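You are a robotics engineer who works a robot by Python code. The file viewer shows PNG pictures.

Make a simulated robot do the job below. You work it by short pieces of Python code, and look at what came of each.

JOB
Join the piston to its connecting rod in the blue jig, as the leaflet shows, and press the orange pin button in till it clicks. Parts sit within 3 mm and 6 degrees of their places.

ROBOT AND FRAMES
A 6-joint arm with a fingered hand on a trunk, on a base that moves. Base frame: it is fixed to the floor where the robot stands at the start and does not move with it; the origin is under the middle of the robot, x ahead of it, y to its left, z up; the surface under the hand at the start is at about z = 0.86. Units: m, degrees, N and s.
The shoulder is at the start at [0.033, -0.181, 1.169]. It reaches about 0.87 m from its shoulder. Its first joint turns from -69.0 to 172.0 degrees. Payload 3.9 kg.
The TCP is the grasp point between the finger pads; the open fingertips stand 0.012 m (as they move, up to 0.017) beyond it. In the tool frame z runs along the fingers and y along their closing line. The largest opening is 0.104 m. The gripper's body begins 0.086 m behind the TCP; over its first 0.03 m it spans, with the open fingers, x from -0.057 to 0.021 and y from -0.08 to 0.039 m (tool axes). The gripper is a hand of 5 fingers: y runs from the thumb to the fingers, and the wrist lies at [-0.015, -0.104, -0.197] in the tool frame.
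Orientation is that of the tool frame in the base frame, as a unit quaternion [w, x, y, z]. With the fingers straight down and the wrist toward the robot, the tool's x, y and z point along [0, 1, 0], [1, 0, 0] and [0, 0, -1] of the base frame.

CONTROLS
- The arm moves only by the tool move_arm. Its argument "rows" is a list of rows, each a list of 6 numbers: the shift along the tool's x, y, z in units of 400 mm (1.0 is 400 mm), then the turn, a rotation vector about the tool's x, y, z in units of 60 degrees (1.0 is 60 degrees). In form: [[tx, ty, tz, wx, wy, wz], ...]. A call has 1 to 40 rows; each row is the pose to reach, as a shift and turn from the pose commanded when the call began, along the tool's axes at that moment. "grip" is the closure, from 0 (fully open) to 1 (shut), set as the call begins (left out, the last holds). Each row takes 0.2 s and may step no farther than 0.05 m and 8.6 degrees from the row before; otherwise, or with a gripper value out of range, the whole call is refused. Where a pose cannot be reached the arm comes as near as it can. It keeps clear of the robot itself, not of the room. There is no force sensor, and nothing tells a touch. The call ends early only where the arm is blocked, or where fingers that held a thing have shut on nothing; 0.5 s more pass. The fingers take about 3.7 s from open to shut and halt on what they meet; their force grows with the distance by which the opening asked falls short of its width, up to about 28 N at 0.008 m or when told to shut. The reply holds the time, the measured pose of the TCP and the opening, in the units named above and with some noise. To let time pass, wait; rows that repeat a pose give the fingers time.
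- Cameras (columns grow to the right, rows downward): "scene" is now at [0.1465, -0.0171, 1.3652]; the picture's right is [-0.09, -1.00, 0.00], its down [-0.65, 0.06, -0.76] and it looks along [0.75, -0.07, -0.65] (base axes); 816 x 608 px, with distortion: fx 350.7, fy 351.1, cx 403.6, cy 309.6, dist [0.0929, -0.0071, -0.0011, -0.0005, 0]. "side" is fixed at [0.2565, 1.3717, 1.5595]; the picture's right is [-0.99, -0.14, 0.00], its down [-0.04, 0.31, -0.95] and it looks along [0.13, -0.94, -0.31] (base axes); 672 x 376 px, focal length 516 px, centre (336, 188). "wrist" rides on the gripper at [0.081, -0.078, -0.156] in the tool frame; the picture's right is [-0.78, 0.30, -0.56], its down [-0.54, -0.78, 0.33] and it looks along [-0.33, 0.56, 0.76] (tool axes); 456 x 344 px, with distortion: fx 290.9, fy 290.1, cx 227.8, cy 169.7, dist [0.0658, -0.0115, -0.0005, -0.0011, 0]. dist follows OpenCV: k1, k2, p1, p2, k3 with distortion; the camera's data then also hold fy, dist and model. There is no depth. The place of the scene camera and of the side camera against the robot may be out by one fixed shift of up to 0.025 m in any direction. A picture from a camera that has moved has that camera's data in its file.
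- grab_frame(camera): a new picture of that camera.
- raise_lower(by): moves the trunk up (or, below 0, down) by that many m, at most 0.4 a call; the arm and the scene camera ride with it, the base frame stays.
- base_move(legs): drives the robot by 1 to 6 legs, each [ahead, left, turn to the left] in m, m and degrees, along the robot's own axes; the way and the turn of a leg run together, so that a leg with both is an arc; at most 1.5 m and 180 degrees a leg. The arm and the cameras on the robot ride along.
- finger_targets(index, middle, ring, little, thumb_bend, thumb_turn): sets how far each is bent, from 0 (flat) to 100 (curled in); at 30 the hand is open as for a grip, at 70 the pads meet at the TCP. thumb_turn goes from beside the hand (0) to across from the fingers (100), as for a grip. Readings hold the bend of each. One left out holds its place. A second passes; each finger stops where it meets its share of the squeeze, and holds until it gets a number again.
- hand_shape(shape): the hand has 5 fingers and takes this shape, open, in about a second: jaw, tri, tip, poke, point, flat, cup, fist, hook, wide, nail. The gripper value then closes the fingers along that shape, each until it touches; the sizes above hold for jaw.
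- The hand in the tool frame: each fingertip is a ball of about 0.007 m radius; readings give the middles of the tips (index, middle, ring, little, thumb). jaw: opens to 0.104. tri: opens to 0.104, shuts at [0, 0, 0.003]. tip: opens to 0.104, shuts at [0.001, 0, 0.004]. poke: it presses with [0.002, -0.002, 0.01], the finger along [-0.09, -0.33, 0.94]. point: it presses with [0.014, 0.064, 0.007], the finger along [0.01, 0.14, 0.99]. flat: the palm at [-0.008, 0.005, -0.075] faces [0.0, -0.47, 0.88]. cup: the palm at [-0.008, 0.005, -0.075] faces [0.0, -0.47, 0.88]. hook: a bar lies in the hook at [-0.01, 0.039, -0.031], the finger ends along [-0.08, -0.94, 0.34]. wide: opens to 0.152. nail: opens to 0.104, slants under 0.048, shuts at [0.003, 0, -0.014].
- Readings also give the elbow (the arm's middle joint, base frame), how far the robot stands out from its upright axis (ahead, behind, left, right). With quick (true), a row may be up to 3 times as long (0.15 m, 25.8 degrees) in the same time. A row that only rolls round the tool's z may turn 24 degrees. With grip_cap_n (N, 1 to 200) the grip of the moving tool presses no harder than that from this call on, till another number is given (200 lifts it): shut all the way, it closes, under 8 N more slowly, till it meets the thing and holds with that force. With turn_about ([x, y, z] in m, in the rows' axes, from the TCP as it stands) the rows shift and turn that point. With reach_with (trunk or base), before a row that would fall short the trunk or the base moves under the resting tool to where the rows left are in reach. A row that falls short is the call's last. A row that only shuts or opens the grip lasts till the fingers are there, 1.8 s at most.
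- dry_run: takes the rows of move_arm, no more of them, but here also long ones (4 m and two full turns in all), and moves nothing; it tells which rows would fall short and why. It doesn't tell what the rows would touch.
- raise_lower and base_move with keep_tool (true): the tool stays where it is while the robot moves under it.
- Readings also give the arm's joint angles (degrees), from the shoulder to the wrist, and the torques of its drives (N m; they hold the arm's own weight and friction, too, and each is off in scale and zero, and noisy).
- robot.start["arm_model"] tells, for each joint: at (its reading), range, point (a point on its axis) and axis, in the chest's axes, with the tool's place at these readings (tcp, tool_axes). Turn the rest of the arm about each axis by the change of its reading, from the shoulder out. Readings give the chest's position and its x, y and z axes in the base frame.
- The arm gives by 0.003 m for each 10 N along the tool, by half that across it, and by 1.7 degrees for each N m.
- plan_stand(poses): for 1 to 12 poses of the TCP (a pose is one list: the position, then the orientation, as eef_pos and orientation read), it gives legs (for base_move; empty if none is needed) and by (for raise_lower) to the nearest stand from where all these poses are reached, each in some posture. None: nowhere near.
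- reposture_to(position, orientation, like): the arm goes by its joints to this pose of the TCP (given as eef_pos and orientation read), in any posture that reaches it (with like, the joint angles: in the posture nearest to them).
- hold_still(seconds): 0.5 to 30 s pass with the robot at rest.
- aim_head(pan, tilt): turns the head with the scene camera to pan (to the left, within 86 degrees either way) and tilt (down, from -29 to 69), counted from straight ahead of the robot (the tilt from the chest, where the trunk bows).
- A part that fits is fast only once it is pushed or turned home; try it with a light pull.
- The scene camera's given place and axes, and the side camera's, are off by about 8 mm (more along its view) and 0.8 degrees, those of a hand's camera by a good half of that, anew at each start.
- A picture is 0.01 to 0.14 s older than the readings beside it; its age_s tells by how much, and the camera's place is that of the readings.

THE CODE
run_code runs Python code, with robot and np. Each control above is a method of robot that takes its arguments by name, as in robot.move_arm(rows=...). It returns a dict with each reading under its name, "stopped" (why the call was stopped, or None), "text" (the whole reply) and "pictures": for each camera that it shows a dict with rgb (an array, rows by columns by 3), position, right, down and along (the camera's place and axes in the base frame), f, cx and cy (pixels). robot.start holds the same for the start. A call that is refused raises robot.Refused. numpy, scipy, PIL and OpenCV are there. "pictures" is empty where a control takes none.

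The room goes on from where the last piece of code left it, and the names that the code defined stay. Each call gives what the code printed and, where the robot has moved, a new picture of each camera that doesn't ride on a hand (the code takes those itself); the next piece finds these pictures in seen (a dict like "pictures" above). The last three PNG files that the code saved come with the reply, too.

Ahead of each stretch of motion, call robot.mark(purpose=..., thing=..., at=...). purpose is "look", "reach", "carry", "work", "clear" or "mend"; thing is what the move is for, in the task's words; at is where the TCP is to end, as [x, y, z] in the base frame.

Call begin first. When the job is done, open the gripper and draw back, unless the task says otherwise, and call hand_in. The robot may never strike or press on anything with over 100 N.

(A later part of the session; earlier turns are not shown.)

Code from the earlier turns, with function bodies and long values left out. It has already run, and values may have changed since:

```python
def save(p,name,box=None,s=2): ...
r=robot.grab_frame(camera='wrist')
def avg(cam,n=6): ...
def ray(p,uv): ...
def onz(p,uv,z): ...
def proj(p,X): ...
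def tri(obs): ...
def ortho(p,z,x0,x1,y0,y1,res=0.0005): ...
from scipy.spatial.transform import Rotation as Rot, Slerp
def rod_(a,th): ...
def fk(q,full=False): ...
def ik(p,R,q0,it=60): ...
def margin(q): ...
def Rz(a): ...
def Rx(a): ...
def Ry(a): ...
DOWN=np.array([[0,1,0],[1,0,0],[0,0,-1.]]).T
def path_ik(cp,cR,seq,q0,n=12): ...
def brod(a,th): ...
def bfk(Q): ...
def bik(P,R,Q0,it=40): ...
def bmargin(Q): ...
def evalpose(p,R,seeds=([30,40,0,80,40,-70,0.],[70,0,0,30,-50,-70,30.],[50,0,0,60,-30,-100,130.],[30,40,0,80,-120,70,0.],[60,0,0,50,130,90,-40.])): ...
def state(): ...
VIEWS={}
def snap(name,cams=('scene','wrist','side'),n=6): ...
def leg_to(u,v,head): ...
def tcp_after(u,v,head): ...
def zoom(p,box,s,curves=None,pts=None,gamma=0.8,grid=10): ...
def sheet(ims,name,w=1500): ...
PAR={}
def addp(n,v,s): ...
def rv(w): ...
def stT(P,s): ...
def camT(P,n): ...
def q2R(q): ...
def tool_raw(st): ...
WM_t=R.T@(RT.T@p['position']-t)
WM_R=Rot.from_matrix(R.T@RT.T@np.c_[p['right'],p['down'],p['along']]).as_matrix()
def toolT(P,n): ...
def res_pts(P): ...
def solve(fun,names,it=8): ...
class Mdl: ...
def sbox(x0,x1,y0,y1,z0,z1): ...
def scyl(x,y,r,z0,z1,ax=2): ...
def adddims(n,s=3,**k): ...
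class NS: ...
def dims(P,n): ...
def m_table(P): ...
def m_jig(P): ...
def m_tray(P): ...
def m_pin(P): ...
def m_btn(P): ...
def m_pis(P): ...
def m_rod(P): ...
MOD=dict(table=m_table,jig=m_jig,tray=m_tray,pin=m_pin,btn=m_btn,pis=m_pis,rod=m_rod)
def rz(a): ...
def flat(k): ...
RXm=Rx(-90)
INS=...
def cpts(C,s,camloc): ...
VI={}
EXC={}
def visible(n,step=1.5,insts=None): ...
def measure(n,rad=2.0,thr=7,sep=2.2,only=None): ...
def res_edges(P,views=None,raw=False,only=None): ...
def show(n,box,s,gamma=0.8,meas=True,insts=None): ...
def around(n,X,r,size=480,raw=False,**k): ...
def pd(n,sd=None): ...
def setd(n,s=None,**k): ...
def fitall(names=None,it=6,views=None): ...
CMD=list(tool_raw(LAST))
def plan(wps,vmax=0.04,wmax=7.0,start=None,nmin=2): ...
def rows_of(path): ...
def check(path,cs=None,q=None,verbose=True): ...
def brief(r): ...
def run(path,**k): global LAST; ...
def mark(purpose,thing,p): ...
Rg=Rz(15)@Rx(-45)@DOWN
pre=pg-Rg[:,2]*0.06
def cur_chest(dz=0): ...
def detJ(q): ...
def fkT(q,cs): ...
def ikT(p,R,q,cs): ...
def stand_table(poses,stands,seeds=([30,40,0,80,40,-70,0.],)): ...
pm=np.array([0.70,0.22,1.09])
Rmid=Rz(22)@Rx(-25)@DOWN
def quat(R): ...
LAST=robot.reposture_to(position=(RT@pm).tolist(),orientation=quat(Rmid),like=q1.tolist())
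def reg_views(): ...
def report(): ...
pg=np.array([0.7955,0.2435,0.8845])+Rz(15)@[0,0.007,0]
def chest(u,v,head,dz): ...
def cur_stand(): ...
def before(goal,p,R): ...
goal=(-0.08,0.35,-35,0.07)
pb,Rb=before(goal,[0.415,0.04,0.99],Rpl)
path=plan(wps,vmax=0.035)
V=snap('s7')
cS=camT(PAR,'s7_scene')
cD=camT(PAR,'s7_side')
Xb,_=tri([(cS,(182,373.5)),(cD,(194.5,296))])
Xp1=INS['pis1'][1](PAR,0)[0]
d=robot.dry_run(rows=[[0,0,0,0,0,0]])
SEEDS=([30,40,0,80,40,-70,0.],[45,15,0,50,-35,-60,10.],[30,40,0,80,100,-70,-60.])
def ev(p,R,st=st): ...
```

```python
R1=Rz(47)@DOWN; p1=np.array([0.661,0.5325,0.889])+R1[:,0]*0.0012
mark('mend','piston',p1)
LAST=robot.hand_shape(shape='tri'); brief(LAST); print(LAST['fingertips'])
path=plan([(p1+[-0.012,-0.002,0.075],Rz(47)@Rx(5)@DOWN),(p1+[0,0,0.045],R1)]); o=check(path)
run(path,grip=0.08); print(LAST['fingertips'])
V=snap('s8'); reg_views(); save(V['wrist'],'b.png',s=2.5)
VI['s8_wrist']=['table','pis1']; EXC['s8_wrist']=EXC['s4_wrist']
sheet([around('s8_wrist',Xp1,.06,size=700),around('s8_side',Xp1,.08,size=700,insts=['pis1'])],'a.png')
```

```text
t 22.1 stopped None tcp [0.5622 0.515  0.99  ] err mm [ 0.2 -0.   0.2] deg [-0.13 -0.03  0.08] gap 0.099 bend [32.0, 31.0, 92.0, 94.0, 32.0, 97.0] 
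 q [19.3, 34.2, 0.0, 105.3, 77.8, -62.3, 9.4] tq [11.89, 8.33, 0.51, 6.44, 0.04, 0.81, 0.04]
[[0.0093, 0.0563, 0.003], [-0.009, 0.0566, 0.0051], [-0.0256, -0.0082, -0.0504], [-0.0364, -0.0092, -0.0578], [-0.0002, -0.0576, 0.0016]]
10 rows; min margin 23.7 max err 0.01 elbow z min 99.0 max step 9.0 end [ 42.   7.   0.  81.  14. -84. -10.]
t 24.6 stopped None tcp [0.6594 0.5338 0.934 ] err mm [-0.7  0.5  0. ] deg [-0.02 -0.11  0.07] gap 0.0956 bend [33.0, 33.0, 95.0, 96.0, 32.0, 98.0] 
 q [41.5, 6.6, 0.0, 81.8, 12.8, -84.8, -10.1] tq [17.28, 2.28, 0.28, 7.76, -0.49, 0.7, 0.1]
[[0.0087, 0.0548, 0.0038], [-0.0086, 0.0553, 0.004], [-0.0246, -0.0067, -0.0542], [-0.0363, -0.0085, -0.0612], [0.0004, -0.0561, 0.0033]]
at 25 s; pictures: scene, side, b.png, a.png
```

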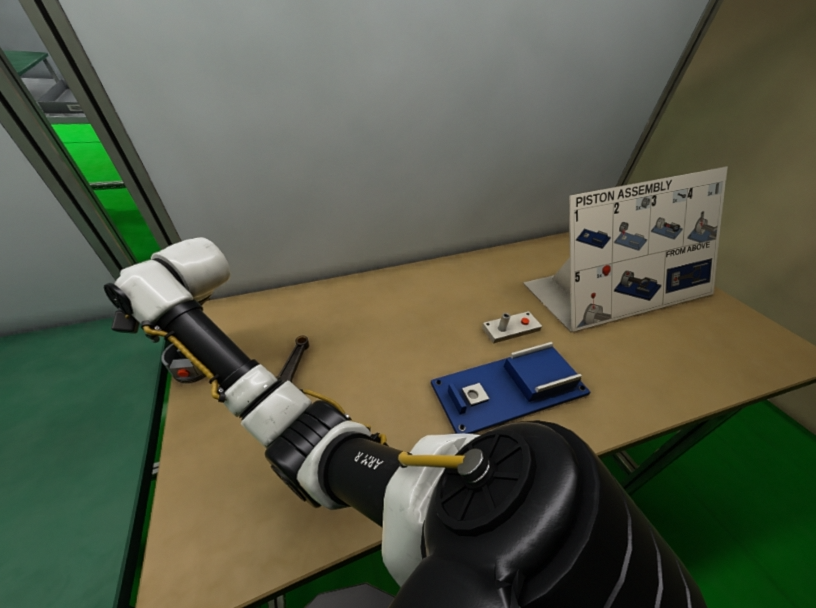

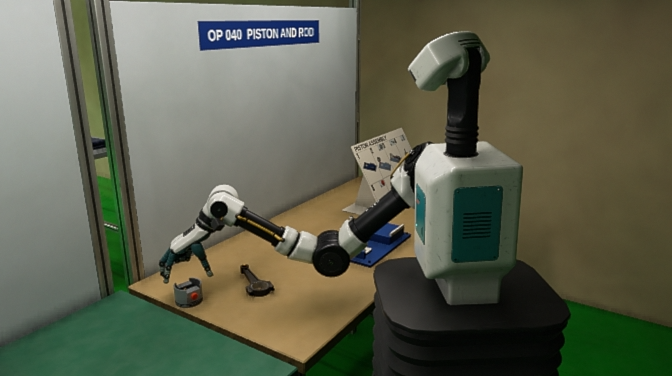

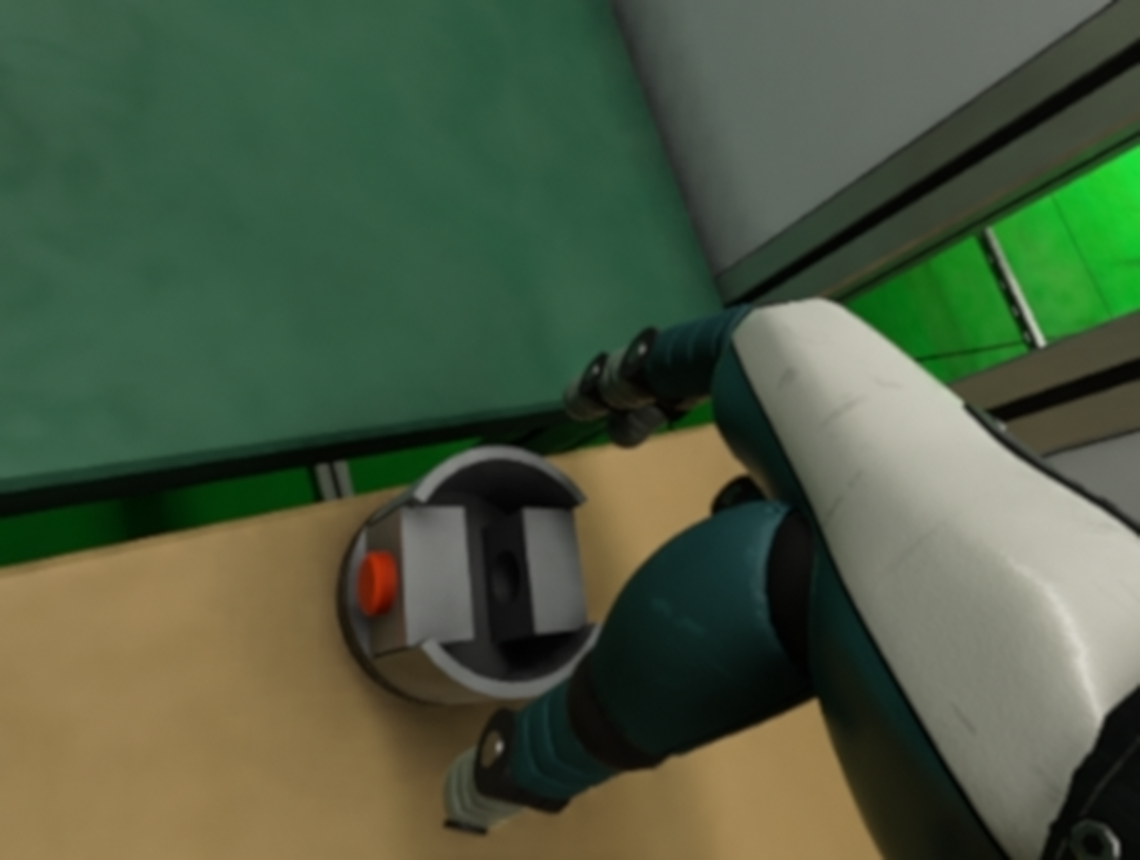

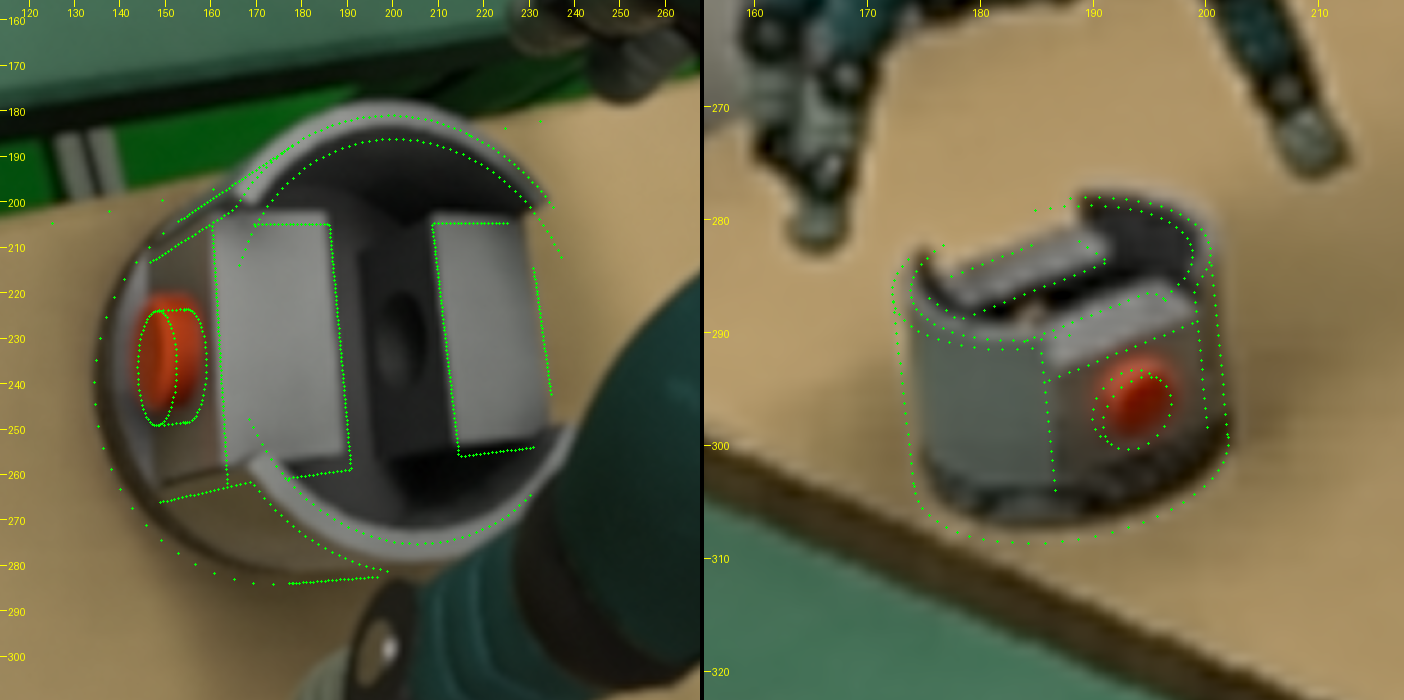

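```python
PAR['p_pis1'][1]+=0.002
EXC['s8_wrist']=[[(222,150),(300,112),(340,112),(456,190),(456,344),(174,344),(178,298),(196,282),(215,276),(232,254),(245,225),(290,200),(245,182)]]
EXC['s5_wrist']=[[(222,150),(300,112),(340,112),(456,190),(456,344),(176,344),(178,290),(200,282),(222,274),(236,254),(258,222),(280,207),(282,180),(226,171)]]
VI.pop('s6_wrist'); VI['s8_side']=['table','rod0','pis1']; EXC['s8_side']=[[(155,260),(210,180),(420,120),(420,280),(310,280),(230,232),(218,279),(160,285)]]
for rad in (2.5,1.5,1.0):
    for n in VI: measure(n,rad=rad if n[:2] in('s5','s7','s8') else 1.0,sep=1.8)
    sd=fitall(); e=res_edges(PAR,raw=True); print(len(e),np.median(abs(e)))
report(); print(toolT(PAR,'s8_wrist')[0],CMD[0])
Xp1=INS['pis1'][1](PAR,0)[0]
t,R=toolT(PAR,'s8_side'); c=camT(PAR,'s8_side')
g=[proj(c,[t+R@[-.025,y,z] for y in np.linspace(-.02,.05,8)]) for z in (-.02,-.03,-.04)]
sheet([around('s8_wrist',Xp1,.06,size=700),zoom(VIEWS['s8_side'],(150,220,240,310),8,pts=[(x,(255,0,0)) for x in g],gamma=.5)],'a.png')
```

```text
7412 0.12810062674386408
7424 0.1300177413340356
7400 0.13015299943980607
c_scene [-0.0002 -0.0008 -0.011  -0.3099  0.3454 -0.1004] [0.0013 0.0042 0.0032 0.0597 0.0877 0.0783]
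c_side [-0.0018 -0.0027  0.0073 -0.1067 -0.0605  0.0649] [0.0053 0.0054 0.0075 0.0431 0.1303 0.0525]
c_wrist [ 0.0047 -0.0021 -0.0043 -0.2236 -0.695   0.0346] [0.0004 0.0005 0.0007 0.1021 0.0813 0.0868]
shift [ 0.0038 -0.0082  0.0143] [0.0044 0.0045 0.0057]
shift_r [-0.0017 -0.0029  0.0004] [0.004  0.0041 0.005 ]
shift_d [ 0.0091 -0.0052  0.0049] [0.0068 0.0071 0.0068]
v_s0_scene [-0.0001  0.0004  0.0003  0.0876 -0.1112  0.1068] [0.0007 0.0005 0.0006 0.0497 0.0635 0.061 ]
st0 [-0.  0.  0.] [0.    0.    0.001]
v_s1_scene [ 0.0002  0.0007  0.0002  0.0113  0.01   -0.0463] [0.0006 0.0005 0.0006 0.0533 0.0681 0.0576]
v_s1_wrist [-0.0001  0.      0.0006 -0.0183  0.0903  0.0171] [0.0006 0.0006 0.0006 0.096  0.0902 0.0949]
v_s2_scene [-0.0001  0.0002 -0.0004 -0.0112  0.0177 -0.0054] [0.0005 0.0004 0.0003 0.0463 0.0482 0.0417]
st1 [ 0.0003 -0.0002 -0.0164] [0.0013 0.0012 0.0748]
v_s2_wrist [ 0.     -0.     -0.0006 -0.0148 -0.0054 -0.0022] [0.0006 0.0005 0.0006 0.0728 0.0694 0.0762]
zt [0.8611] [0.0006]
p_table [ 0.2569  0.5767 -0.3581] [0.0142 0.0017 0.1224]
p_jig [ 0.4078  0.0474 -0.2319] [0.0011 0.0012 0.1204]
p_tray [ 0.5473 -0.1332 -0.2928] [0.001  0.0011 0.1437]
p_pis0 [ 0.7962  0.2441 -2.144 ] [0.0014 0.0013 0.2542]
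p_rod0 [   0.6492    0.3302 -119.2154] [0.0015 0.0013 0.1625]
p_pin0 [ 0.5429 -0.103   0.9176] [0.0011 0.0011 0.0008]
p_btn0 [ 0.5425 -0.1629  0.884 ] [0.001  0.0011 0.0007]
v_s3_scene [ 0.0001 -0.0001 -0.     -0.0117  0.01   -0.0095] [0.0003 0.0003 0.0003 0.0386 0.0397 0.0388]
v_s3_wrist [-0.     -0.0001 -0.      0.0233 -0.0227 -0.0161] [0.0003 0.0003 0.0003 0.0449 0.0438 0.047 ]
v_s4_scene [-0.0002 -0.0002 -0.     -0.0218  0.0188 -0.0164] [0.0005 0.0005 0.0003 0.0489 0.0491 0.0512]
v_s4_wrist [-0.0002  0.0001 -0.0001 -0.0246  0.0077 -0.0338] [0.0005 0.0005 0.0005 0.0987 0.0882 0.09  ]
v_s5_scene [ 0. -0. -0.  0.  0. -0.] [0.0007 0.0007 0.0007 0.12   0.12   0.12  ]
v_s5_wrist [ 0.0007  0.     -0.0006 -0.0371  0.0089  0.0417] [0.0005 0.0005 0.0005 0.1031 0.1021 0.0962]
v_s6_scene [-0. -0.  0. -0.  0.  0.] [0.0007 0.0007 0.0007 0.12   0.12   0.12  ]
v_s6_wrist [-0.  0. -0. -0. -0. -0.] [0.0007 0.0007 0.0007 0.12   0.12   0.12  ]
v_s7_scene [-0.0001 -0.0002  0.0001 -0.0109  0.021   0.0122] [0.0006 0.0005 0.0004 0.0523 0.0539 0.0459]
v_s7_wrist [-0.  0.  0.  0.  0.  0.] [0.0007 0.0007 0.0007 0.12   0.12   0.12  ]
p_pis1 [   0.661     0.5354 -103.3541] [0.0017 0.0015 0.2316]
v_s8_scene [-0.  0. -0. -0. -0. -0.] [0.0007 0.0007 0.0007 0.12   0.12   0.12  ]
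v_s8_wrist [ 0.      0.0011  0.0006 -0.0783 -0.0204  0.0373] [0.0006 0.0005 0.0005 0.0946 0.103  0.0977]
table {'w': 608.6}
jig {'hw': 61.2, 'y0': -224.5, 'y1': 59.5, 'h': 10.9, 'sx': 50.0, 'sy0': -212.0, 'sy1': 49.0, 'sh': 12.0, 'kw': 18.2, 'ky0': -24.5, 'ky1': 13.5, 'kh': 21.1, 'kr': 9.9, 'bw': 44.2, 'by0': -204.0, 'by1': -96.3, 'bh': 40.7, 'ry1': -106.8, 'ri': 39.5, 'rh': 51.4, 'pw': 25.9, 'py0': 28.9, 'py1': 39.8, 'ph': 36.9, 'sr': 6.0}
tray {'x0': -25.0, 'x1': 25.6, 'y0': -91.0, 'y1': 33.1, 'h': 15.2, 'sx': 20.5, 'sy0': -83.5, 'sy1': 24.5, 'sr': 4.0, 'sh': 16.0}
pin {'r': 8.6, 'ri': 4.9}
btn {'r': 8.6, 'h': 6.4}
pis {'R': 35.7, 'Ri': 31.8, 'yc': 27.9, 'ys': -23.0, 'yb': -14.1, 'f': 29.8, 'g': 10.0, 'bw': 19.2, 'yr': 15.0, 'br': 8.8, 'bh': 4.6, 'hr': 8.6}
rod {'L': 131.5, 'rs': 12.8, 'rsi': 8.1, 'hs': 9.5, 'rb': 28.6, 'rbi': 20.9, 'hb': 10.0, 'w0': 8.2, 'w1': 11.6, 'hk': 6.5}
[0.6609 0.5307 0.9334] [0.6601 0.5333 0.934 ]
at 25 s; pictures: a.png
```

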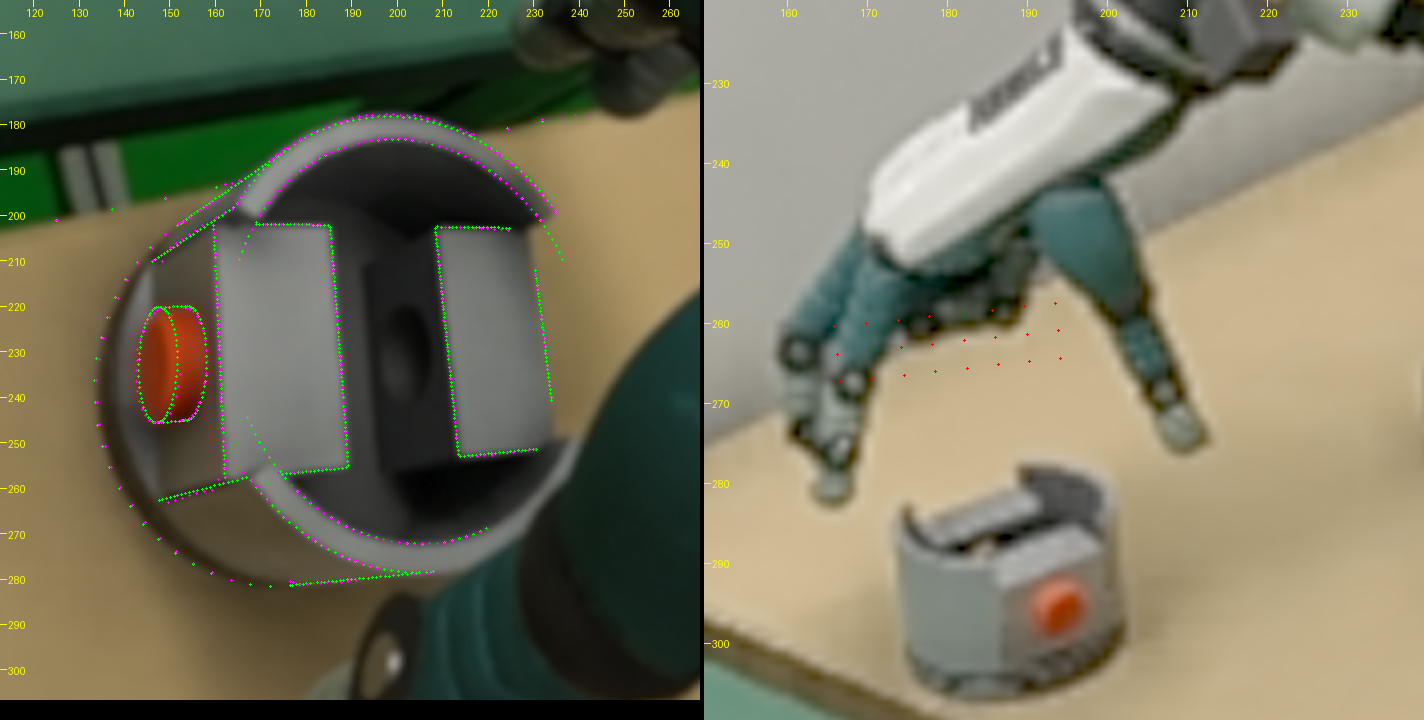

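```python
print(WM_t)
for n,p in VIEWS.items():
    if p['cam']=='wrist':
        t,R=tool_raw(p['st']); camT(PAR,n); Rw=p['R0']@WM_R.T; tw=p['t0']-Rw@WM_t
        print(n,(R.T@(p['t0']-t)*1e3).round(1),np.degrees(Rot.from_matrix(R.T@Rw).as_rotvec()).round(2),'tcp diff',((tw-t)*1e3).round(1),'fit',((toolT(PAR,n)[0]-t)*1e3).round(1),p['sd'])
for n,p in VIEWS.items():
    if p['cam']=='scene': print(n,p['position'],p['along'],p['st']['chest position'])
r=robot.grab_frame(camera='wrist'); print({k:v for k,v in r['pictures']['wrist'].items() if k!='rgb'},VIEWS['s8_wrist']['position']); print(LAST['pictures'].keys(), [ (k,v['position']) for k,v in LAST['pictures'].items()])
print(np.abs(r['pictures']['wrist']['rgb'].astype(float)-VIEWS['s8_wrist']['flt']).mean())
```

```text
[ 0.0817 -0.0764 -0.1561]
Traceback (most recent call last):
  File "code27", line 6, in <module>
    print(n,(R.T@(p['t0']-t)*1e3).round(1),np.degrees(Rot.from_matrix(R.T@Rw).as_rotvec()).round(2),'tcp diff',((tw-t)*1e3).round(1),'fit',((toolT(PAR,n)[0]-t)*1e3).round(1),p['sd'])
                                                                                                                                                                              ~^^^^^^
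KeyError: 'sd'
at 25 s; pictures: none, as the robot has not moved
```

```python
for n,p in VIEWS.items():
    if p['cam']=='wrist':
        t,R=tool_raw(p['st']); camT(PAR,n); Rw=p['R0']@WM_R.T; tw=p['t0']-Rw@WM_t
        print(n,(R.T@(p['t0']-t)*1e3).round(1),np.degrees(Rot.from_matrix(R.T@Rw).as_rotvec()).round(2),'tcp diff',((tw-t)*1e3).round(1),'fit',((toolT(PAR,n)[0]-t)*1e3).round(1),p.get('sd'))
for n,p in VIEWS.items():
    if p['cam']=='scene': print(n,p['position'],p['along'],p['st']['chest position'])
r=robot.grab_frame(camera='wrist'); print({k:v for k,v in r['pictures']['wrist'].items() if k!='rgb'},VIEWS['s8_wrist']['position']); print(LAST['pictures'].keys(), [ (k,v['position']) for k,v in LAST['pictures'].items()])
print(np.abs(r['pictures']['wrist']['rgb'].astype(float)-VIEWS['s8_wrist']['flt']).mean())
```

```text
s1_wrist [  81.7  -76.4 -155.9] [-0.    0.06 -0.01] tcp diff [-0.   0.2 -0.3] fit [ 0.4 -0.1 -0.6] None
s2_wrist [  80.9  -77.  -153.7] [-0.19  0.05  0.26] tcp diff [ 0.3 -1.1 -2.2] fit [ 0.1 -1.6 -1.7] [0. 0. 0.]
s3_wrist [  80.5  -77.7 -156.2] [-0.15  0.12  0.13] tcp diff [-0.6 -1.3  0.6] fit [-0.3 -1.5  0.5] [0. 0. 0.]
s4_wrist [  81.   -77.2 -155. ] [-0.02  0.    0.29] tcp diff [-0.7 -1.8  0. ] fit [-0.7 -2.3 -0.1] [0. 0. 0.]
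s5_wrist [  82.3  -79.1 -153.9] [-0.15 -0.05  0.11] tcp diff [-2.1 -1.7 -1.5] fit [-2.1 -1.9 -0.7] [0. 0. 0.]
s6_wrist [  82.   -78.3 -154.8] [-0.22 -0.   -0.1 ] tcp diff [-1.1 -0.6 -0.9] fit [-0.8 -1.1 -0.9] [0. 0. 0.]
s7_wrist [  82.6  -77.1 -156.6] [0.02 0.11 0.09] tcp diff [-1.1 -0.5  0.7] fit [-0.8 -0.9  0.7] [0. 0. 0.]
s8_wrist [  79.8  -76.8 -156.5] [-0.02  0.07  0.07] tcp diff [ 1.  -1.6  0.4] fit [ 1.5 -3.1 -0.6] [0. 0. 0.]
s0_scene [ 0.1465 -0.0171  1.3652] [ 0.7537 -0.0743 -0.6531] [-0.007, -0.0048, 1.1712]
s1_scene [ 0.1077 -0.0971  1.374 ] [ 0.4901 -0.6394 -0.5924] [-0.007, -0.0048, 1.1712]
s2_scene [0.2603 0.2536 1.3573] [ 0.4646 -0.5351 -0.7056] [0.1475, 0.3249, 1.1717]
s3_scene [0.238  0.2497 1.4328] [ 0.5    -0.5282 -0.6863] [0.1344, 0.3227, 1.2415]
s4_scene [0.2388 0.251  1.4328] [ 0.4996 -0.5288 -0.6861] [0.1346, 0.3242, 1.2426]
s5_scene [0.2386 0.2506 1.4328] [ 0.4997 -0.5287 -0.6862] [0.1345, 0.3239, 1.2426]
s6_scene [0.2384 0.2507 1.4328] [ 0.4998 -0.5287 -0.6861] [0.1343, 0.324, 1.2426]
s7_scene [0.2377 0.2504 1.4328] [ 0.5001 -0.5286 -0.6859] [0.133, 0.324, 1.2416]
s8_scene [0.2385 0.2519 1.4329] [ 0.4997 -0.5293 -0.6857] [0.1341, 0.3255, 1.2426]
{'position': array([0.7209, 0.2529, 1.0903]), 'right': array([ 0.5677, -0.6055,  0.5578]), 'down': array([-0.5158, -0.7897, -0.3322]), 'along': array([ 0.6415, -0.0991, -0.7606]), 'f': 290.9, 'cx': 227.8, 'cy': 169.7, 'fy': 290.1, 'dist': array([ 0.0658, -0.0115, -0.0005, -0.0011,  0.    ]), 'model': 'radial', 'age_s': 0.029} [0.7209 0.2529 1.0903]
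dict_keys([]) []
1.0092613740848417
at 25 s; pictures: none, as the robot has not moved
```

```python
WM_t=np.array([0.0812,-0.0778,-0.1557]); WM_R=rv(np.array([-0.09,0.04,0.1]))@WM_R; print(WM_R.T)
CM={'s3':(pm,Rmid),'s4':(pre,Rg),'s5':(pg,Rg),'s6':(pg,Rg),'s7':(pb,Rb),'s8':tuple(CMD)}
sd=fitall()
for k,(p,R) in CM.items():
    v=VIEWS[k+'_wrist']; Rw=v['R0']@WM_R.T; tw=v['t0']-Rw@WM_t
    print(k,'wrist-cmd',((tw-p)*1e3).round(1),'fit-cmd',((toolT(PAR,k+'_w')[0]-p)*1e3).round(1),'eef-cmd',((tool_raw(v['st'])[0]-p)*1e3).round(1),np.degrees(Rot.from_matrix(Rw@R.T).as_rotvec()).round(2))
for n in ('c_wrist','p_pis1','zt','st1'): print(n,PAR[n],sd[n])
```

```text
[[-0.7762  0.2954 -0.5569]
 [-0.5345 -0.7768  0.3329]
 [-0.3343  0.5561  0.7609]]
s3 wrist-cmd [ 1.  -0.6 -0.5] fit-cmd [ 1.1 -0.5 -0.5] eef-cmd [ 0.6 -0.4 -1.1] [ 0.09 -0.03 -0.19]
s4 wrist-cmd [ 1.3 -0.8 -0.8] fit-cmd [ 1.1 -1.  -0.7] eef-cmd [ 0.9  0.1 -0.6] [ 0.02  0.11 -0.12]
s5 wrist-cmd [-0.  -0.7 -1.2] fit-cmd [-0.2 -0.6 -0.2] eef-cmd [1.  0.1 0.5] [ 0.07  0.03 -0.03]
s6 wrist-cmd [ 0.9  0.5 -0.1] fit-cmd [ 1.   0.3 -0.1] eef-cmd [0.8 0.2 1. ] [0.13 0.36 0.02]
s7 wrist-cmd [ 1.2 -0.1  1.5] fit-cmd [ 1.3 -0.2  1.5] eef-cmd [ 1.7 -0.5 -0.2] [-0.01 -0.15  0.06]
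s8 wrist-cmd [0.8 0.2 0.7] fit-cmd [ 1.2 -1.2 -0.5] eef-cmd [-0.7  0.5  0. ] [-0.05 -0.04  0.1 ]
c_wrist [ 0.0048 -0.0034 -0.0041 -0.207  -0.6947  0.0087] [0.0004 0.0005 0.0007 0.1021 0.0812 0.0865]
p_pis1 [   0.6614    0.5368 -103.3227] [0.0017 0.0015 0.2318]
zt [0.8611] [0.0006]
st1 [ 0.0001 -0.     -0.0121] [0.0013 0.0012 0.0748]
at 25 s; pictures: none, as the robot has not moved
```

```python
def bias(n): return toolT(PAR,n+'_w')[0]-CMD[0]
b=bias('s8'); p1=np.r_[PAR['p_pis1'][:2],0.8875]-b
mark('mend','piston',p1)
run(plan([(p1+[0,0,0.03],R1),(p1,R1)],vmax=0.02),grip=0.15)
V=snap('s9',cams=('wrist',),n=4)
run([(p1,R1)]*2,grip=1.0); print(LAST['fingertips'])
V=snap('s10',cams=('wrist',),n=4)
run(plan([(p1+[0,-0.004,0.012],R1)],vmax=0.008)); print(LAST['fingertips'])
V=snap('s11',n=4); reg_views()
sheet([zoom(VIEWS[n+'_wrist'],(140,140,320,320),2.7,gamma=.6) for n in ('s9','s10','s11')],'a.png')
```

```text
t 26.0 stopped None tcp [0.6589 0.5388 0.8877] err mm [-1.4  0.8 -0.3] deg [ 0.1  -0.13  0.07] gap 0.0885 bend [36.0, 36.0, 95.0, 96.0, 36.0, 98.0] 
 q [39.0, 5.7, 0.0, 77.3, 12.1, -77.9, -11.2] tq [16.1, 1.5, 0.66, 8.11, -0.61, 0.68, 0.14]
t 28.2 stopped None tcp [0.6591 0.5388 0.8878] err mm [-1.2  0.9 -0.2] deg [ 0.1  -0.13  0.07] gap 0.059 bend [44.0, 44.0, 100.0, 100.0, 52.0, 99.0] 
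 q [39.1, 5.7, 0.0, 77.2, 12.1, -77.9, -11.1] tq [16.79, 2.34, 0.6, 7.93, -0.56, 0.83, 0.12]
[[0.0089, 0.0415, 0.0038], [-0.0091, 0.0404, 0.0038], [-0.024, -0.0081, -0.0625], [-0.0359, -0.0087, -0.0665], [-0.0001, -0.0381, 0.0028]]
t 29.4 stopped None tcp [0.6606 0.5348 0.8991] err mm [ 0.4  0.8 -0.9] deg [ 0.1  -0.13  0.07] gap 0.0588 bend [44.0, 44.0, 100.0, 100.0, 52.0, 100.0] 
 q [39.5, 6.2, 0.0, 78.8, 12.7, -79.7, -10.9] tq [17.51, 2.53, 0.32, 8.67, -0.56, 0.72, 0.2]
[[0.0089, 0.0415, 0.0038], [-0.0091, 0.0404, 0.0038], [-0.0246, -0.004, -0.0649], [-0.0367, -0.0061, -0.0705], [-0.0001, -0.0381, 0.0028]]
at 29 s; pictures: scene, side, a.png
```

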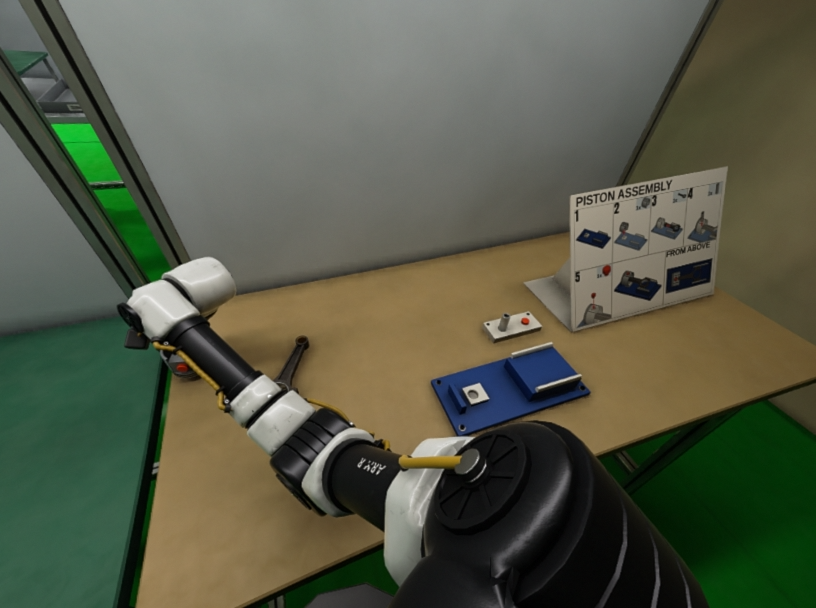

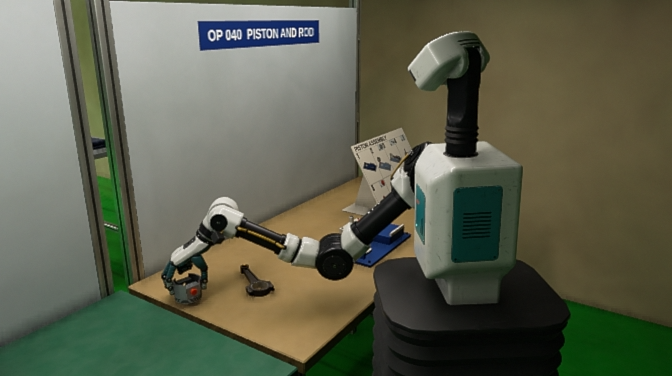

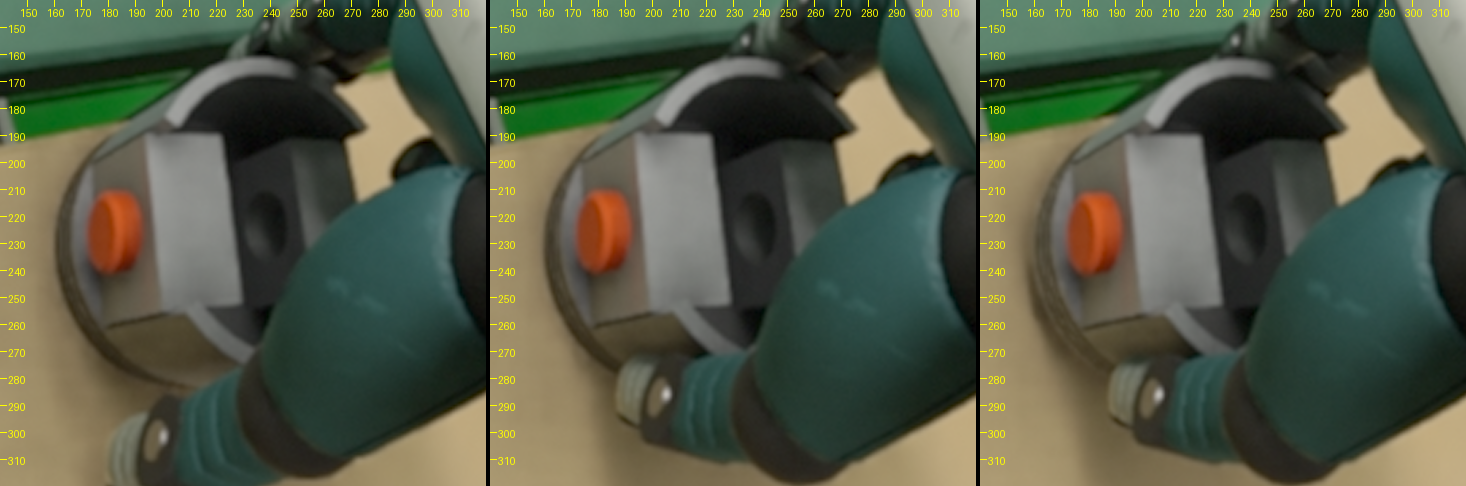

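```python
R2=Rz(116)@DOWN; p2=np.array([0.625,0.20,p1[2]])
print(ev([.625,.2,.885],Rz(-17)@Rx(-45)@DOWN))
path=plan([([0.665,0.48,p1[2]+0.035],Rz(55)@DOWN),([0.655,0.30,p1[2]+0.04],Rz(92)@DOWN),(p2+[0,0.002,0.012],R2),(p2,R2)],vmax=0.03,wmax=6); o=check(path)
d=robot.dry_run(rows=rows_of(path)); print(d['text'])
if o[:,7].min()>6 and o[:,8].max()<1 and d['text'].startswith('every'):
    mark('mend','piston',p2); run(path); print(LAST['fingertips'])
    V=snap('s12',n=4); reg_views()
    sheet([zoom(VIEWS[n+'_wrist'],(140,140,320,320),4,gamma=.6) for n in ('s11','s12')],'a.png')
else: print(o.round(0))
```

```text
((16, -36, 95), array([ 22.,  19.,   0.,  79., -39., -99.,  24.]))
16 rows; min margin 11.4 max err 0.01 elbow z min 99.9 max step 8.6 end [  27.   55.    0.   69.   87. -103.  -89.]
every row is in reach
fingertips at the last pose, as now bent (base frame): [[0.642, -0.04, 0.884], [0.66, -0.039, 0.884], [0.677, -0.084, 0.953], [0.689, -0.086, 0.958], [0.652, -0.118, 0.885]]
t 32.9 stopped None tcp [0.6234 0.2005 0.8887] err mm [-1.6  0.5  0.7] deg [-0.05  0.1   0.06] gap 0.0587 bend [44.0, 44.0, 100.0, 100.0, 52.0, 99.0] 
 q [25.2, 55.5, 0.0, 71.7, 88.5, -102.6, -86.5] tq [11.54, 14.61, 0.31, 5.54, 0.07, -0.08, 0.2]
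[[0.0089, 0.0415, 0.0038], [-0.0091, 0.0404, 0.0038], [-0.0246, -0.004, -0.0649], [-0.037, -0.0053, -0.0697], [-0.0001, -0.0381, 0.0028]]
at 33 s; pictures: scene, side, a.png
```

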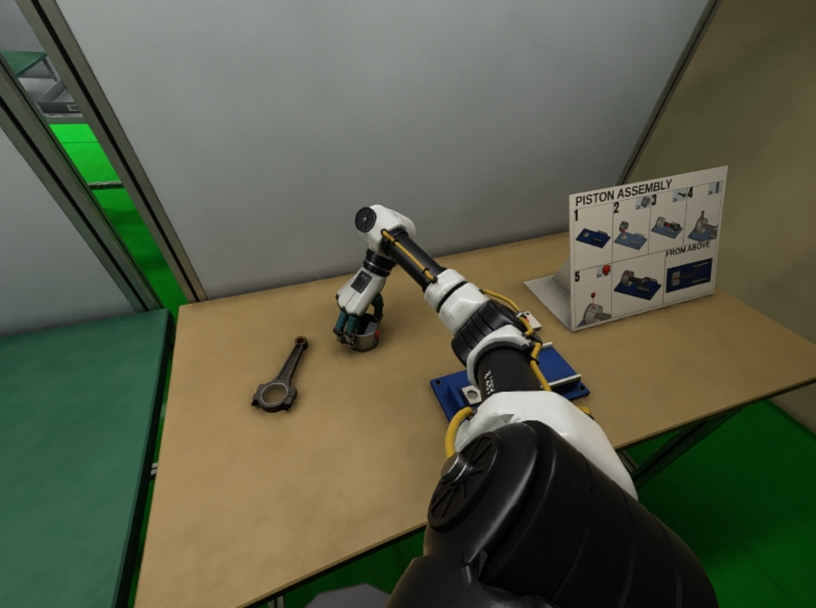

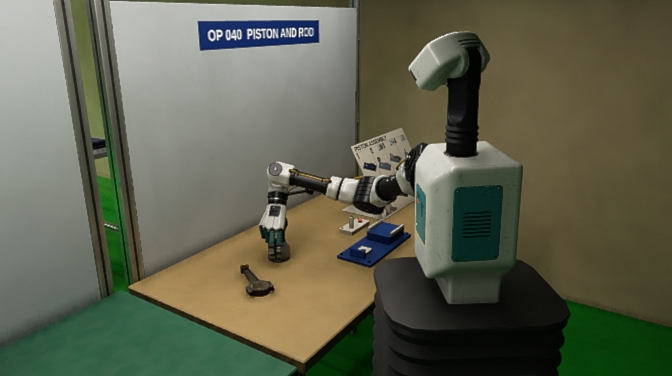

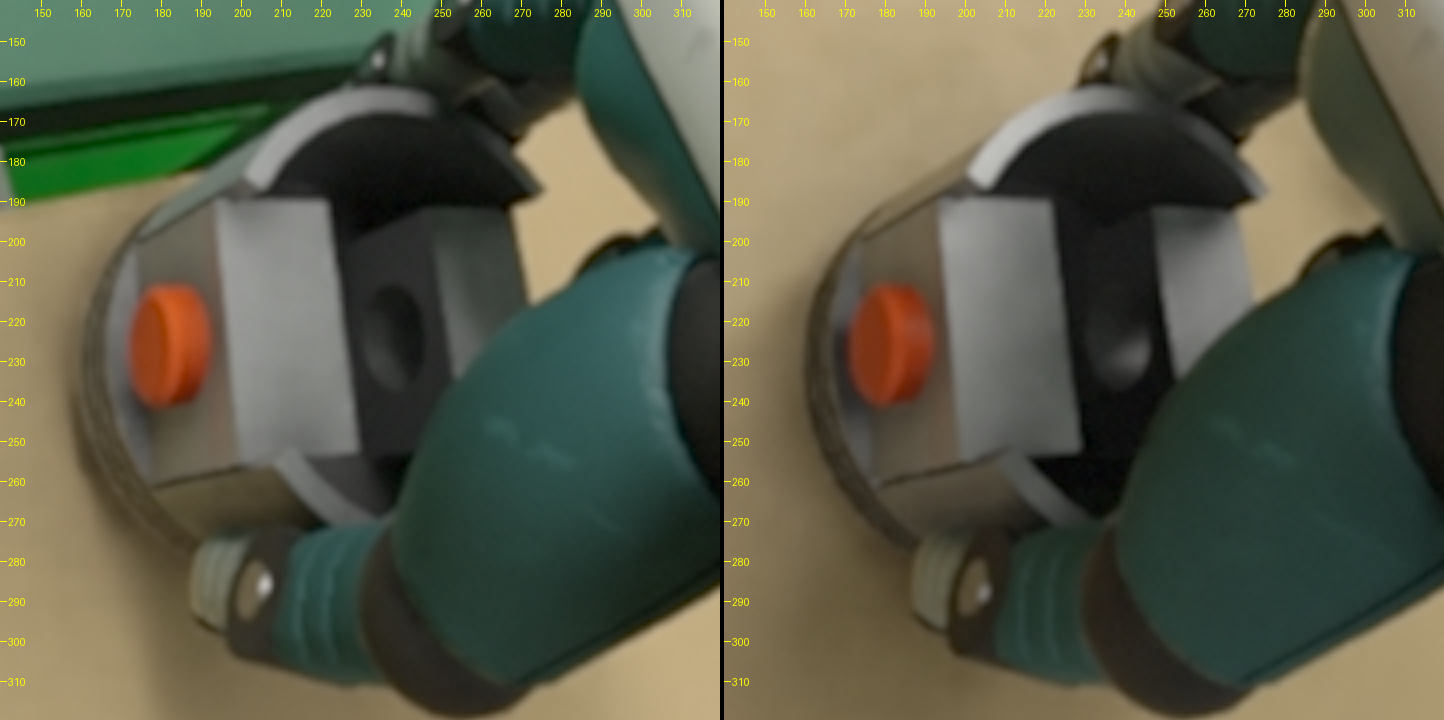

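```python
addp('p_pis2',[0.625,0.2,-34.3],[.01,.01,10])
INS['pis2']=('pis',lambda P,n:(np.r_[P['p_pis2'][:2],P['zt'][0]+dims(P,'pis').yc/1e3],rz(P['p_pis2'][2])@RXm))
HG=[(228,150),(300,112),(340,112),(456,190),(456,344),(184,344),(184,272),(230,268),(240,245),(268,215),(282,205),(290,195),(275,170),(250,158)]
VI['s12_wrist']=['pis2']; EXC['s12_wrist']=[HG]; VI['s10_wrist']=['pis1','table']; EXC['s10_wrist']=[HG]
def fit_local(views,names,rads=(3,2,1),sep=1.8,only=None):
    for rad in rads:
        for n in views: measure(n,rad=rad,sep=sep)
        s=solve(lambda P:res_edges(P,views,only=only)*0.6,names)
    e=res_edges(PAR,views,raw=True); print('n',len(e),'med',np.median(abs(e)).round(2))
    for n in names: print(n,PAR[n],s[n])
fit_local(['s12_wrist'],['p_pis2']); fit_local(['s10_wrist'],['v_s10_wrist'])
Rg2=Rz(-18)@Rx(-45)@DOWN; c2=np.r_[PAR['p_pis2'][:2],0.861+0.022]; pg2=c2-Rg2[:,2]*0.003
wps=[(c2+[0,0,0.022],Rz(80)@Rx(-3)@DOWN),(c2+[0,0,0.025],Rz(35)@Rx(-18)@DOWN),(c2+[0,0.003,0.018],Rz(0)@Rx(-36)@DOWN),(pg2,Rg2)]
path=plan(wps,vmax=0.03,wmax=7.5); o=check(path)
d=robot.dry_run(rows=rows_of(path)); print(d['text'])
if o[:,7].min()>5 and o[:,8].max()<1 and d['text'].startswith('every'):
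    mark('mend','piston',pg2)
    run([tuple(CMD)],grip=0.05)
    run(path); print(LAST['fingertips'],LAST['elbow'])
    V=snap('s13',n=4); reg_views(); VI['s13_wrist']=['pis2']; EXC['s13_wrist']=EXC['s5_wrist']
    Xp2=INS['pis2'][1](PAR,0)[0]; sheet([around('s13_wrist',Xp2,.06,size=740,gamma=.6),around('s13_side',Xp2,.12,size=740,raw=True)],'a.png')
else: print(o.round(0))
```

```text
n 352 med 0.17
p_pis2 [  0.6252   0.2031 -34.1459] [0.     0.0001 0.218 ]
n 178 med 0.15
v_s10_wrist [-0.0008 -0.0006 -0.0003  0.0099 -0.0251  0.0284] [0.0003 0.0003 0.0005 0.1037 0.1015 0.1049]
22 rows; min margin 14.4 max err 103.51 elbow z min 95.1 max step 33.7 end [ 23.  18.   0.  78. -40. -99.  25.]
would fall short: row 7, 8, 9, 10, 11, 12, 13, 14, 15, 16, 17, 18, 19, 20, 21, 22 (row 7: the arm can't take that pose from this posture; short by 0.001 m and 5.0 degrees; another posture of the arm reaches the last pose; with reach_with the robot looks for a place from which the rows are in reach)
fingertips at the last pose, as now bent (base frame): [[0.687, -0.101, 0.876], [0.678, -0.111, 0.889], [0.671, -0.053, 0.949], [0.667, -0.056, 0.961], [0.625, -0.052, 0.883]]
[[  25.   56.    0.   71.   89. -101.  -85.   14.    0.  108.]
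 [  21.   59.    0.   75.   93.  -94.  -79.   21.    0.  109.]
 [  14.   64.    0.   79.   97.  -85.  -72.   30.    0.  110.]
 [   7.   69.    0.   84.  101.  -75.  -66.   40.    0.  113.]
 [  -1.   75.    0.   89.  105.  -63.  -59.   52.    0.  116.]
 [ -13.   86.    0.   94.  112.  -47.  -53.   50.    0.  121.]
 [ -26.   99.    0.   95.  125.  -30.  -52.   39.    8.  127.]
 [ -29.   97.    0.  105.   95.  -22.  -19.   37.   44.  126.]
 [ -34.  100.    0.  110.   79.  -16.    0.   32.   73.  127.]
 [ -40.  103.    0.  112.   63.  -13.   21.   26.  104.  128.]
 [ -40.  100.    0.  114.   44.  -21.   40.   26.  103.  127.]
 [ -23.   77.    0.  117.   37.  -48.   32.   27.   65.  116.]
 [ -21.   73.    0.  116.   26.  -57.   39.   28.   13.  114.]
 [ -11.   59.    0.  116.   18.  -71.   33.   28.    0.  107.]
 [  -3.   46.    0.  114.    7.  -82.   25.   30.    0.  101.]
 [   4.   36.    0.  110.   -4.  -88.   20.   27.    0.   98.]
 [   9.   30.    0.  105.  -14.  -92.   18.   23.    0.   96.]
 [  13.   25.    0.   99.  -23.  -94.   18.   21.    0.   95.]
 [  17.   21.    0.   92.  -31.  -96.   20.   19.    0.   95.]
 [  20.   19.    0.   86.  -36.  -98.   22.   17.    0.   95.]
 [  22.   18.    0.   81.  -39.  -99.   24.   16.    0.   96.]
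 [  23.   18.    0.   78.  -40.  -99.   25.   16.    0.   96.]]
at 33 s; pictures: scene, side
```

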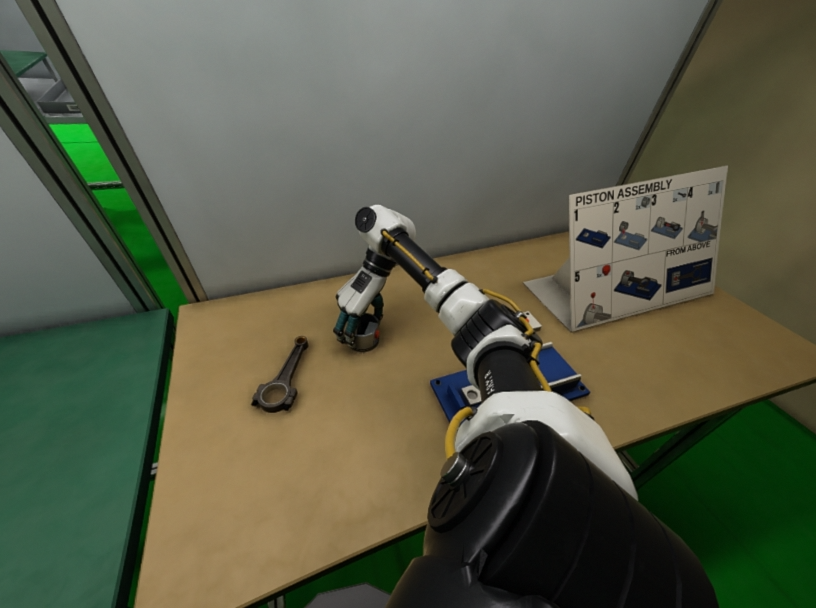

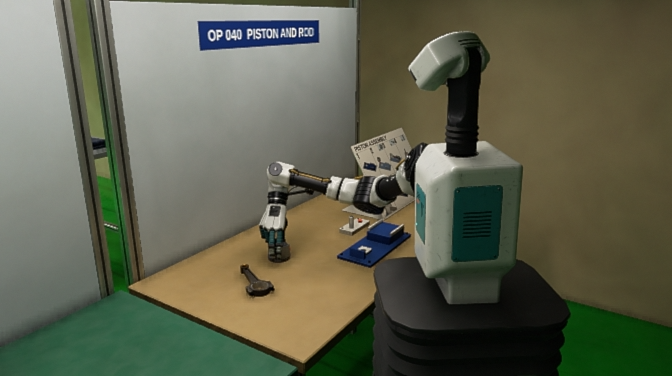

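```python
cs=cur_chest()
pa=c2+[0,0,0.055]; pe=pg2-Rg2[:,2]*0.03+[0,0,0.035]
qa,_=ikT(pa,Rz(108)@DOWN,LAST['joint angles'],cs); qb,e=ikT(pe,Rg2,[23,18,0,78,-40,-99,25],cs); print(qa.round(0),qb.round(0))
wps=[(c2+[0,0,0.03],Rz(113)@DOWN),(pa,Rz(108)@DOWN)]
for s in (.2,.4,.6,.8):
    q=qa+(qb-qa)*s; q[3]+=14*np.sin(np.pi*s); q[0]-=7*np.sin(np.pi*s)
    p,R,_=fkT(q,cs); print(p,R[:,2]); p[2]=max(p[2],0.945); wps.append((p,R))
wps+=[(pe,Rg2),(pg2,Rg2)]
path=plan(wps,vmax=0.03,wmax=7.5); o=check(path); print(o.round(0))
def clear(path,insts,pts):
    out=[]
    for p,R in path:
        X=p+np.array(pts)@R.T; d=1e3
        for i in insts:
            t,Ri=INS[i][1](PAR,0); d=min(d,MOD[INS[i][0]](PAR).sdf((X-t)@Ri*1e3).min())
        out.append(d-8)
    return np.array(out).round(0)
print(clear(path,['pis2'],[[.009,.055,.004],[-.009,.055,.004],[0,-.056,.003],[0,-.05,-.02],[-.025,0,-.045],[-.025,.03,-.042]]))
d=robot.dry_run(rows=rows_of(path)); print(d['text'])
```

```text
[ 23.  62.   0.  78.  96. -97. -75.] [  29.   16.    0.   81.  -43. -104.   18.]
[0.6236 0.1984 0.8911] [-0.0092 -0.3433 -0.9392]
[0.6298 0.1979 0.8793] [-0.027  -0.5516 -0.8336]
[0.6363 0.1973 0.8879] [-0.1054 -0.6424 -0.759 ]
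[0.6375 0.2022 0.9076] [-0.1964 -0.6593 -0.7257]
25 rows; min margin 5.5 max err 0.01 elbow z min 95.9 max step 8.7 end [ 23.  18.   0.  78. -40. -99.  25.]
[[  26.   56.    0.   71.   89. -103.  -85.   12.    0.  108.]
 [  24.   59.    0.   75.   93. -100.  -80.   15.    0.  110.]
 [  22.   63.    0.   80.   96.  -96.  -71.   19.    0.  111.]
 [  21.   63.    0.   85.   90.  -96.  -64.   19.    0.  111.]
 [  21.   61.    0.   88.   82.  -99.  -57.   16.    0.  110.]
 [  23.   58.    0.   91.   73. -103.  -52.   12.    0.  109.]
 [  23.   55.    0.   93.   66. -105.  -46.   10.    0.  108.]
 [  23.   53.    0.   95.   58. -106.  -41.    9.    0.  107.]
 [  23.   50.    0.   97.   51. -107.  -36.    8.    0.  105.]
 [  23.   48.    0.   98.   43. -108.  -32.    7.    0.  104.]
 [  23.   45.    0.   98.   35. -109.  -28.    6.    0.  103.]
 [  24.   42.    0.   98.   27. -109.  -25.    6.    0.  102.]
 [  24.   39.    0.   98.   20. -109.  -21.    6.    0.  101.]
 [  24.   36.    0.   97.   12. -109.  -17.    6.    0.  101.]
 [  25.   34.    0.   96.    5. -109.  -14.    6.    0.  100.]
 [  26.   31.    0.   94.   -3. -109.  -10.    6.    0.   99.]
 [  26.   28.    0.   92.  -10. -108.   -6.    7.    0.   99.]
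 [  27.   26.    0.   90.  -17. -107.   -1.    8.    0.   98.]
 [  28.   23.    0.   88.  -24. -106.    3.    9.    0.   98.]
 [  28.   21.    0.   86.  -31. -105.    8.   10.    0.   98.]
 [  29.   18.    0.   83.  -38. -104.   14.   11.    0.   98.]
 [  28.   17.    0.   80.  -42. -104.   19.   11.    0.   97.]
 [  26.   17.    0.   80.  -41. -101.   22.   14.    0.   96.]
 [  24.   17.    0.   79.  -40. -100.   24.   15.    0.   96.]
 [  23.   18.    0.   78.  -40.  -99.   25.   16.    0.   96.]]
[ 7. 12. 15. 12.  7.  2.  1. -2. -1.  2.  4.  5.  6.  6.  5. 11. 16. 18.
 20. 20. 20. 15. 11. 10.  9.]
every row is in reach
fingertips at the last pose, as now bent (base frame): [[0.687, -0.101, 0.876], [0.678, -0.111, 0.889], [0.671, -0.053, 0.949], [0.667, -0.056, 0.961], [0.625, -0.052, 0.883]]
at 33 s; pictures: scene, side
```

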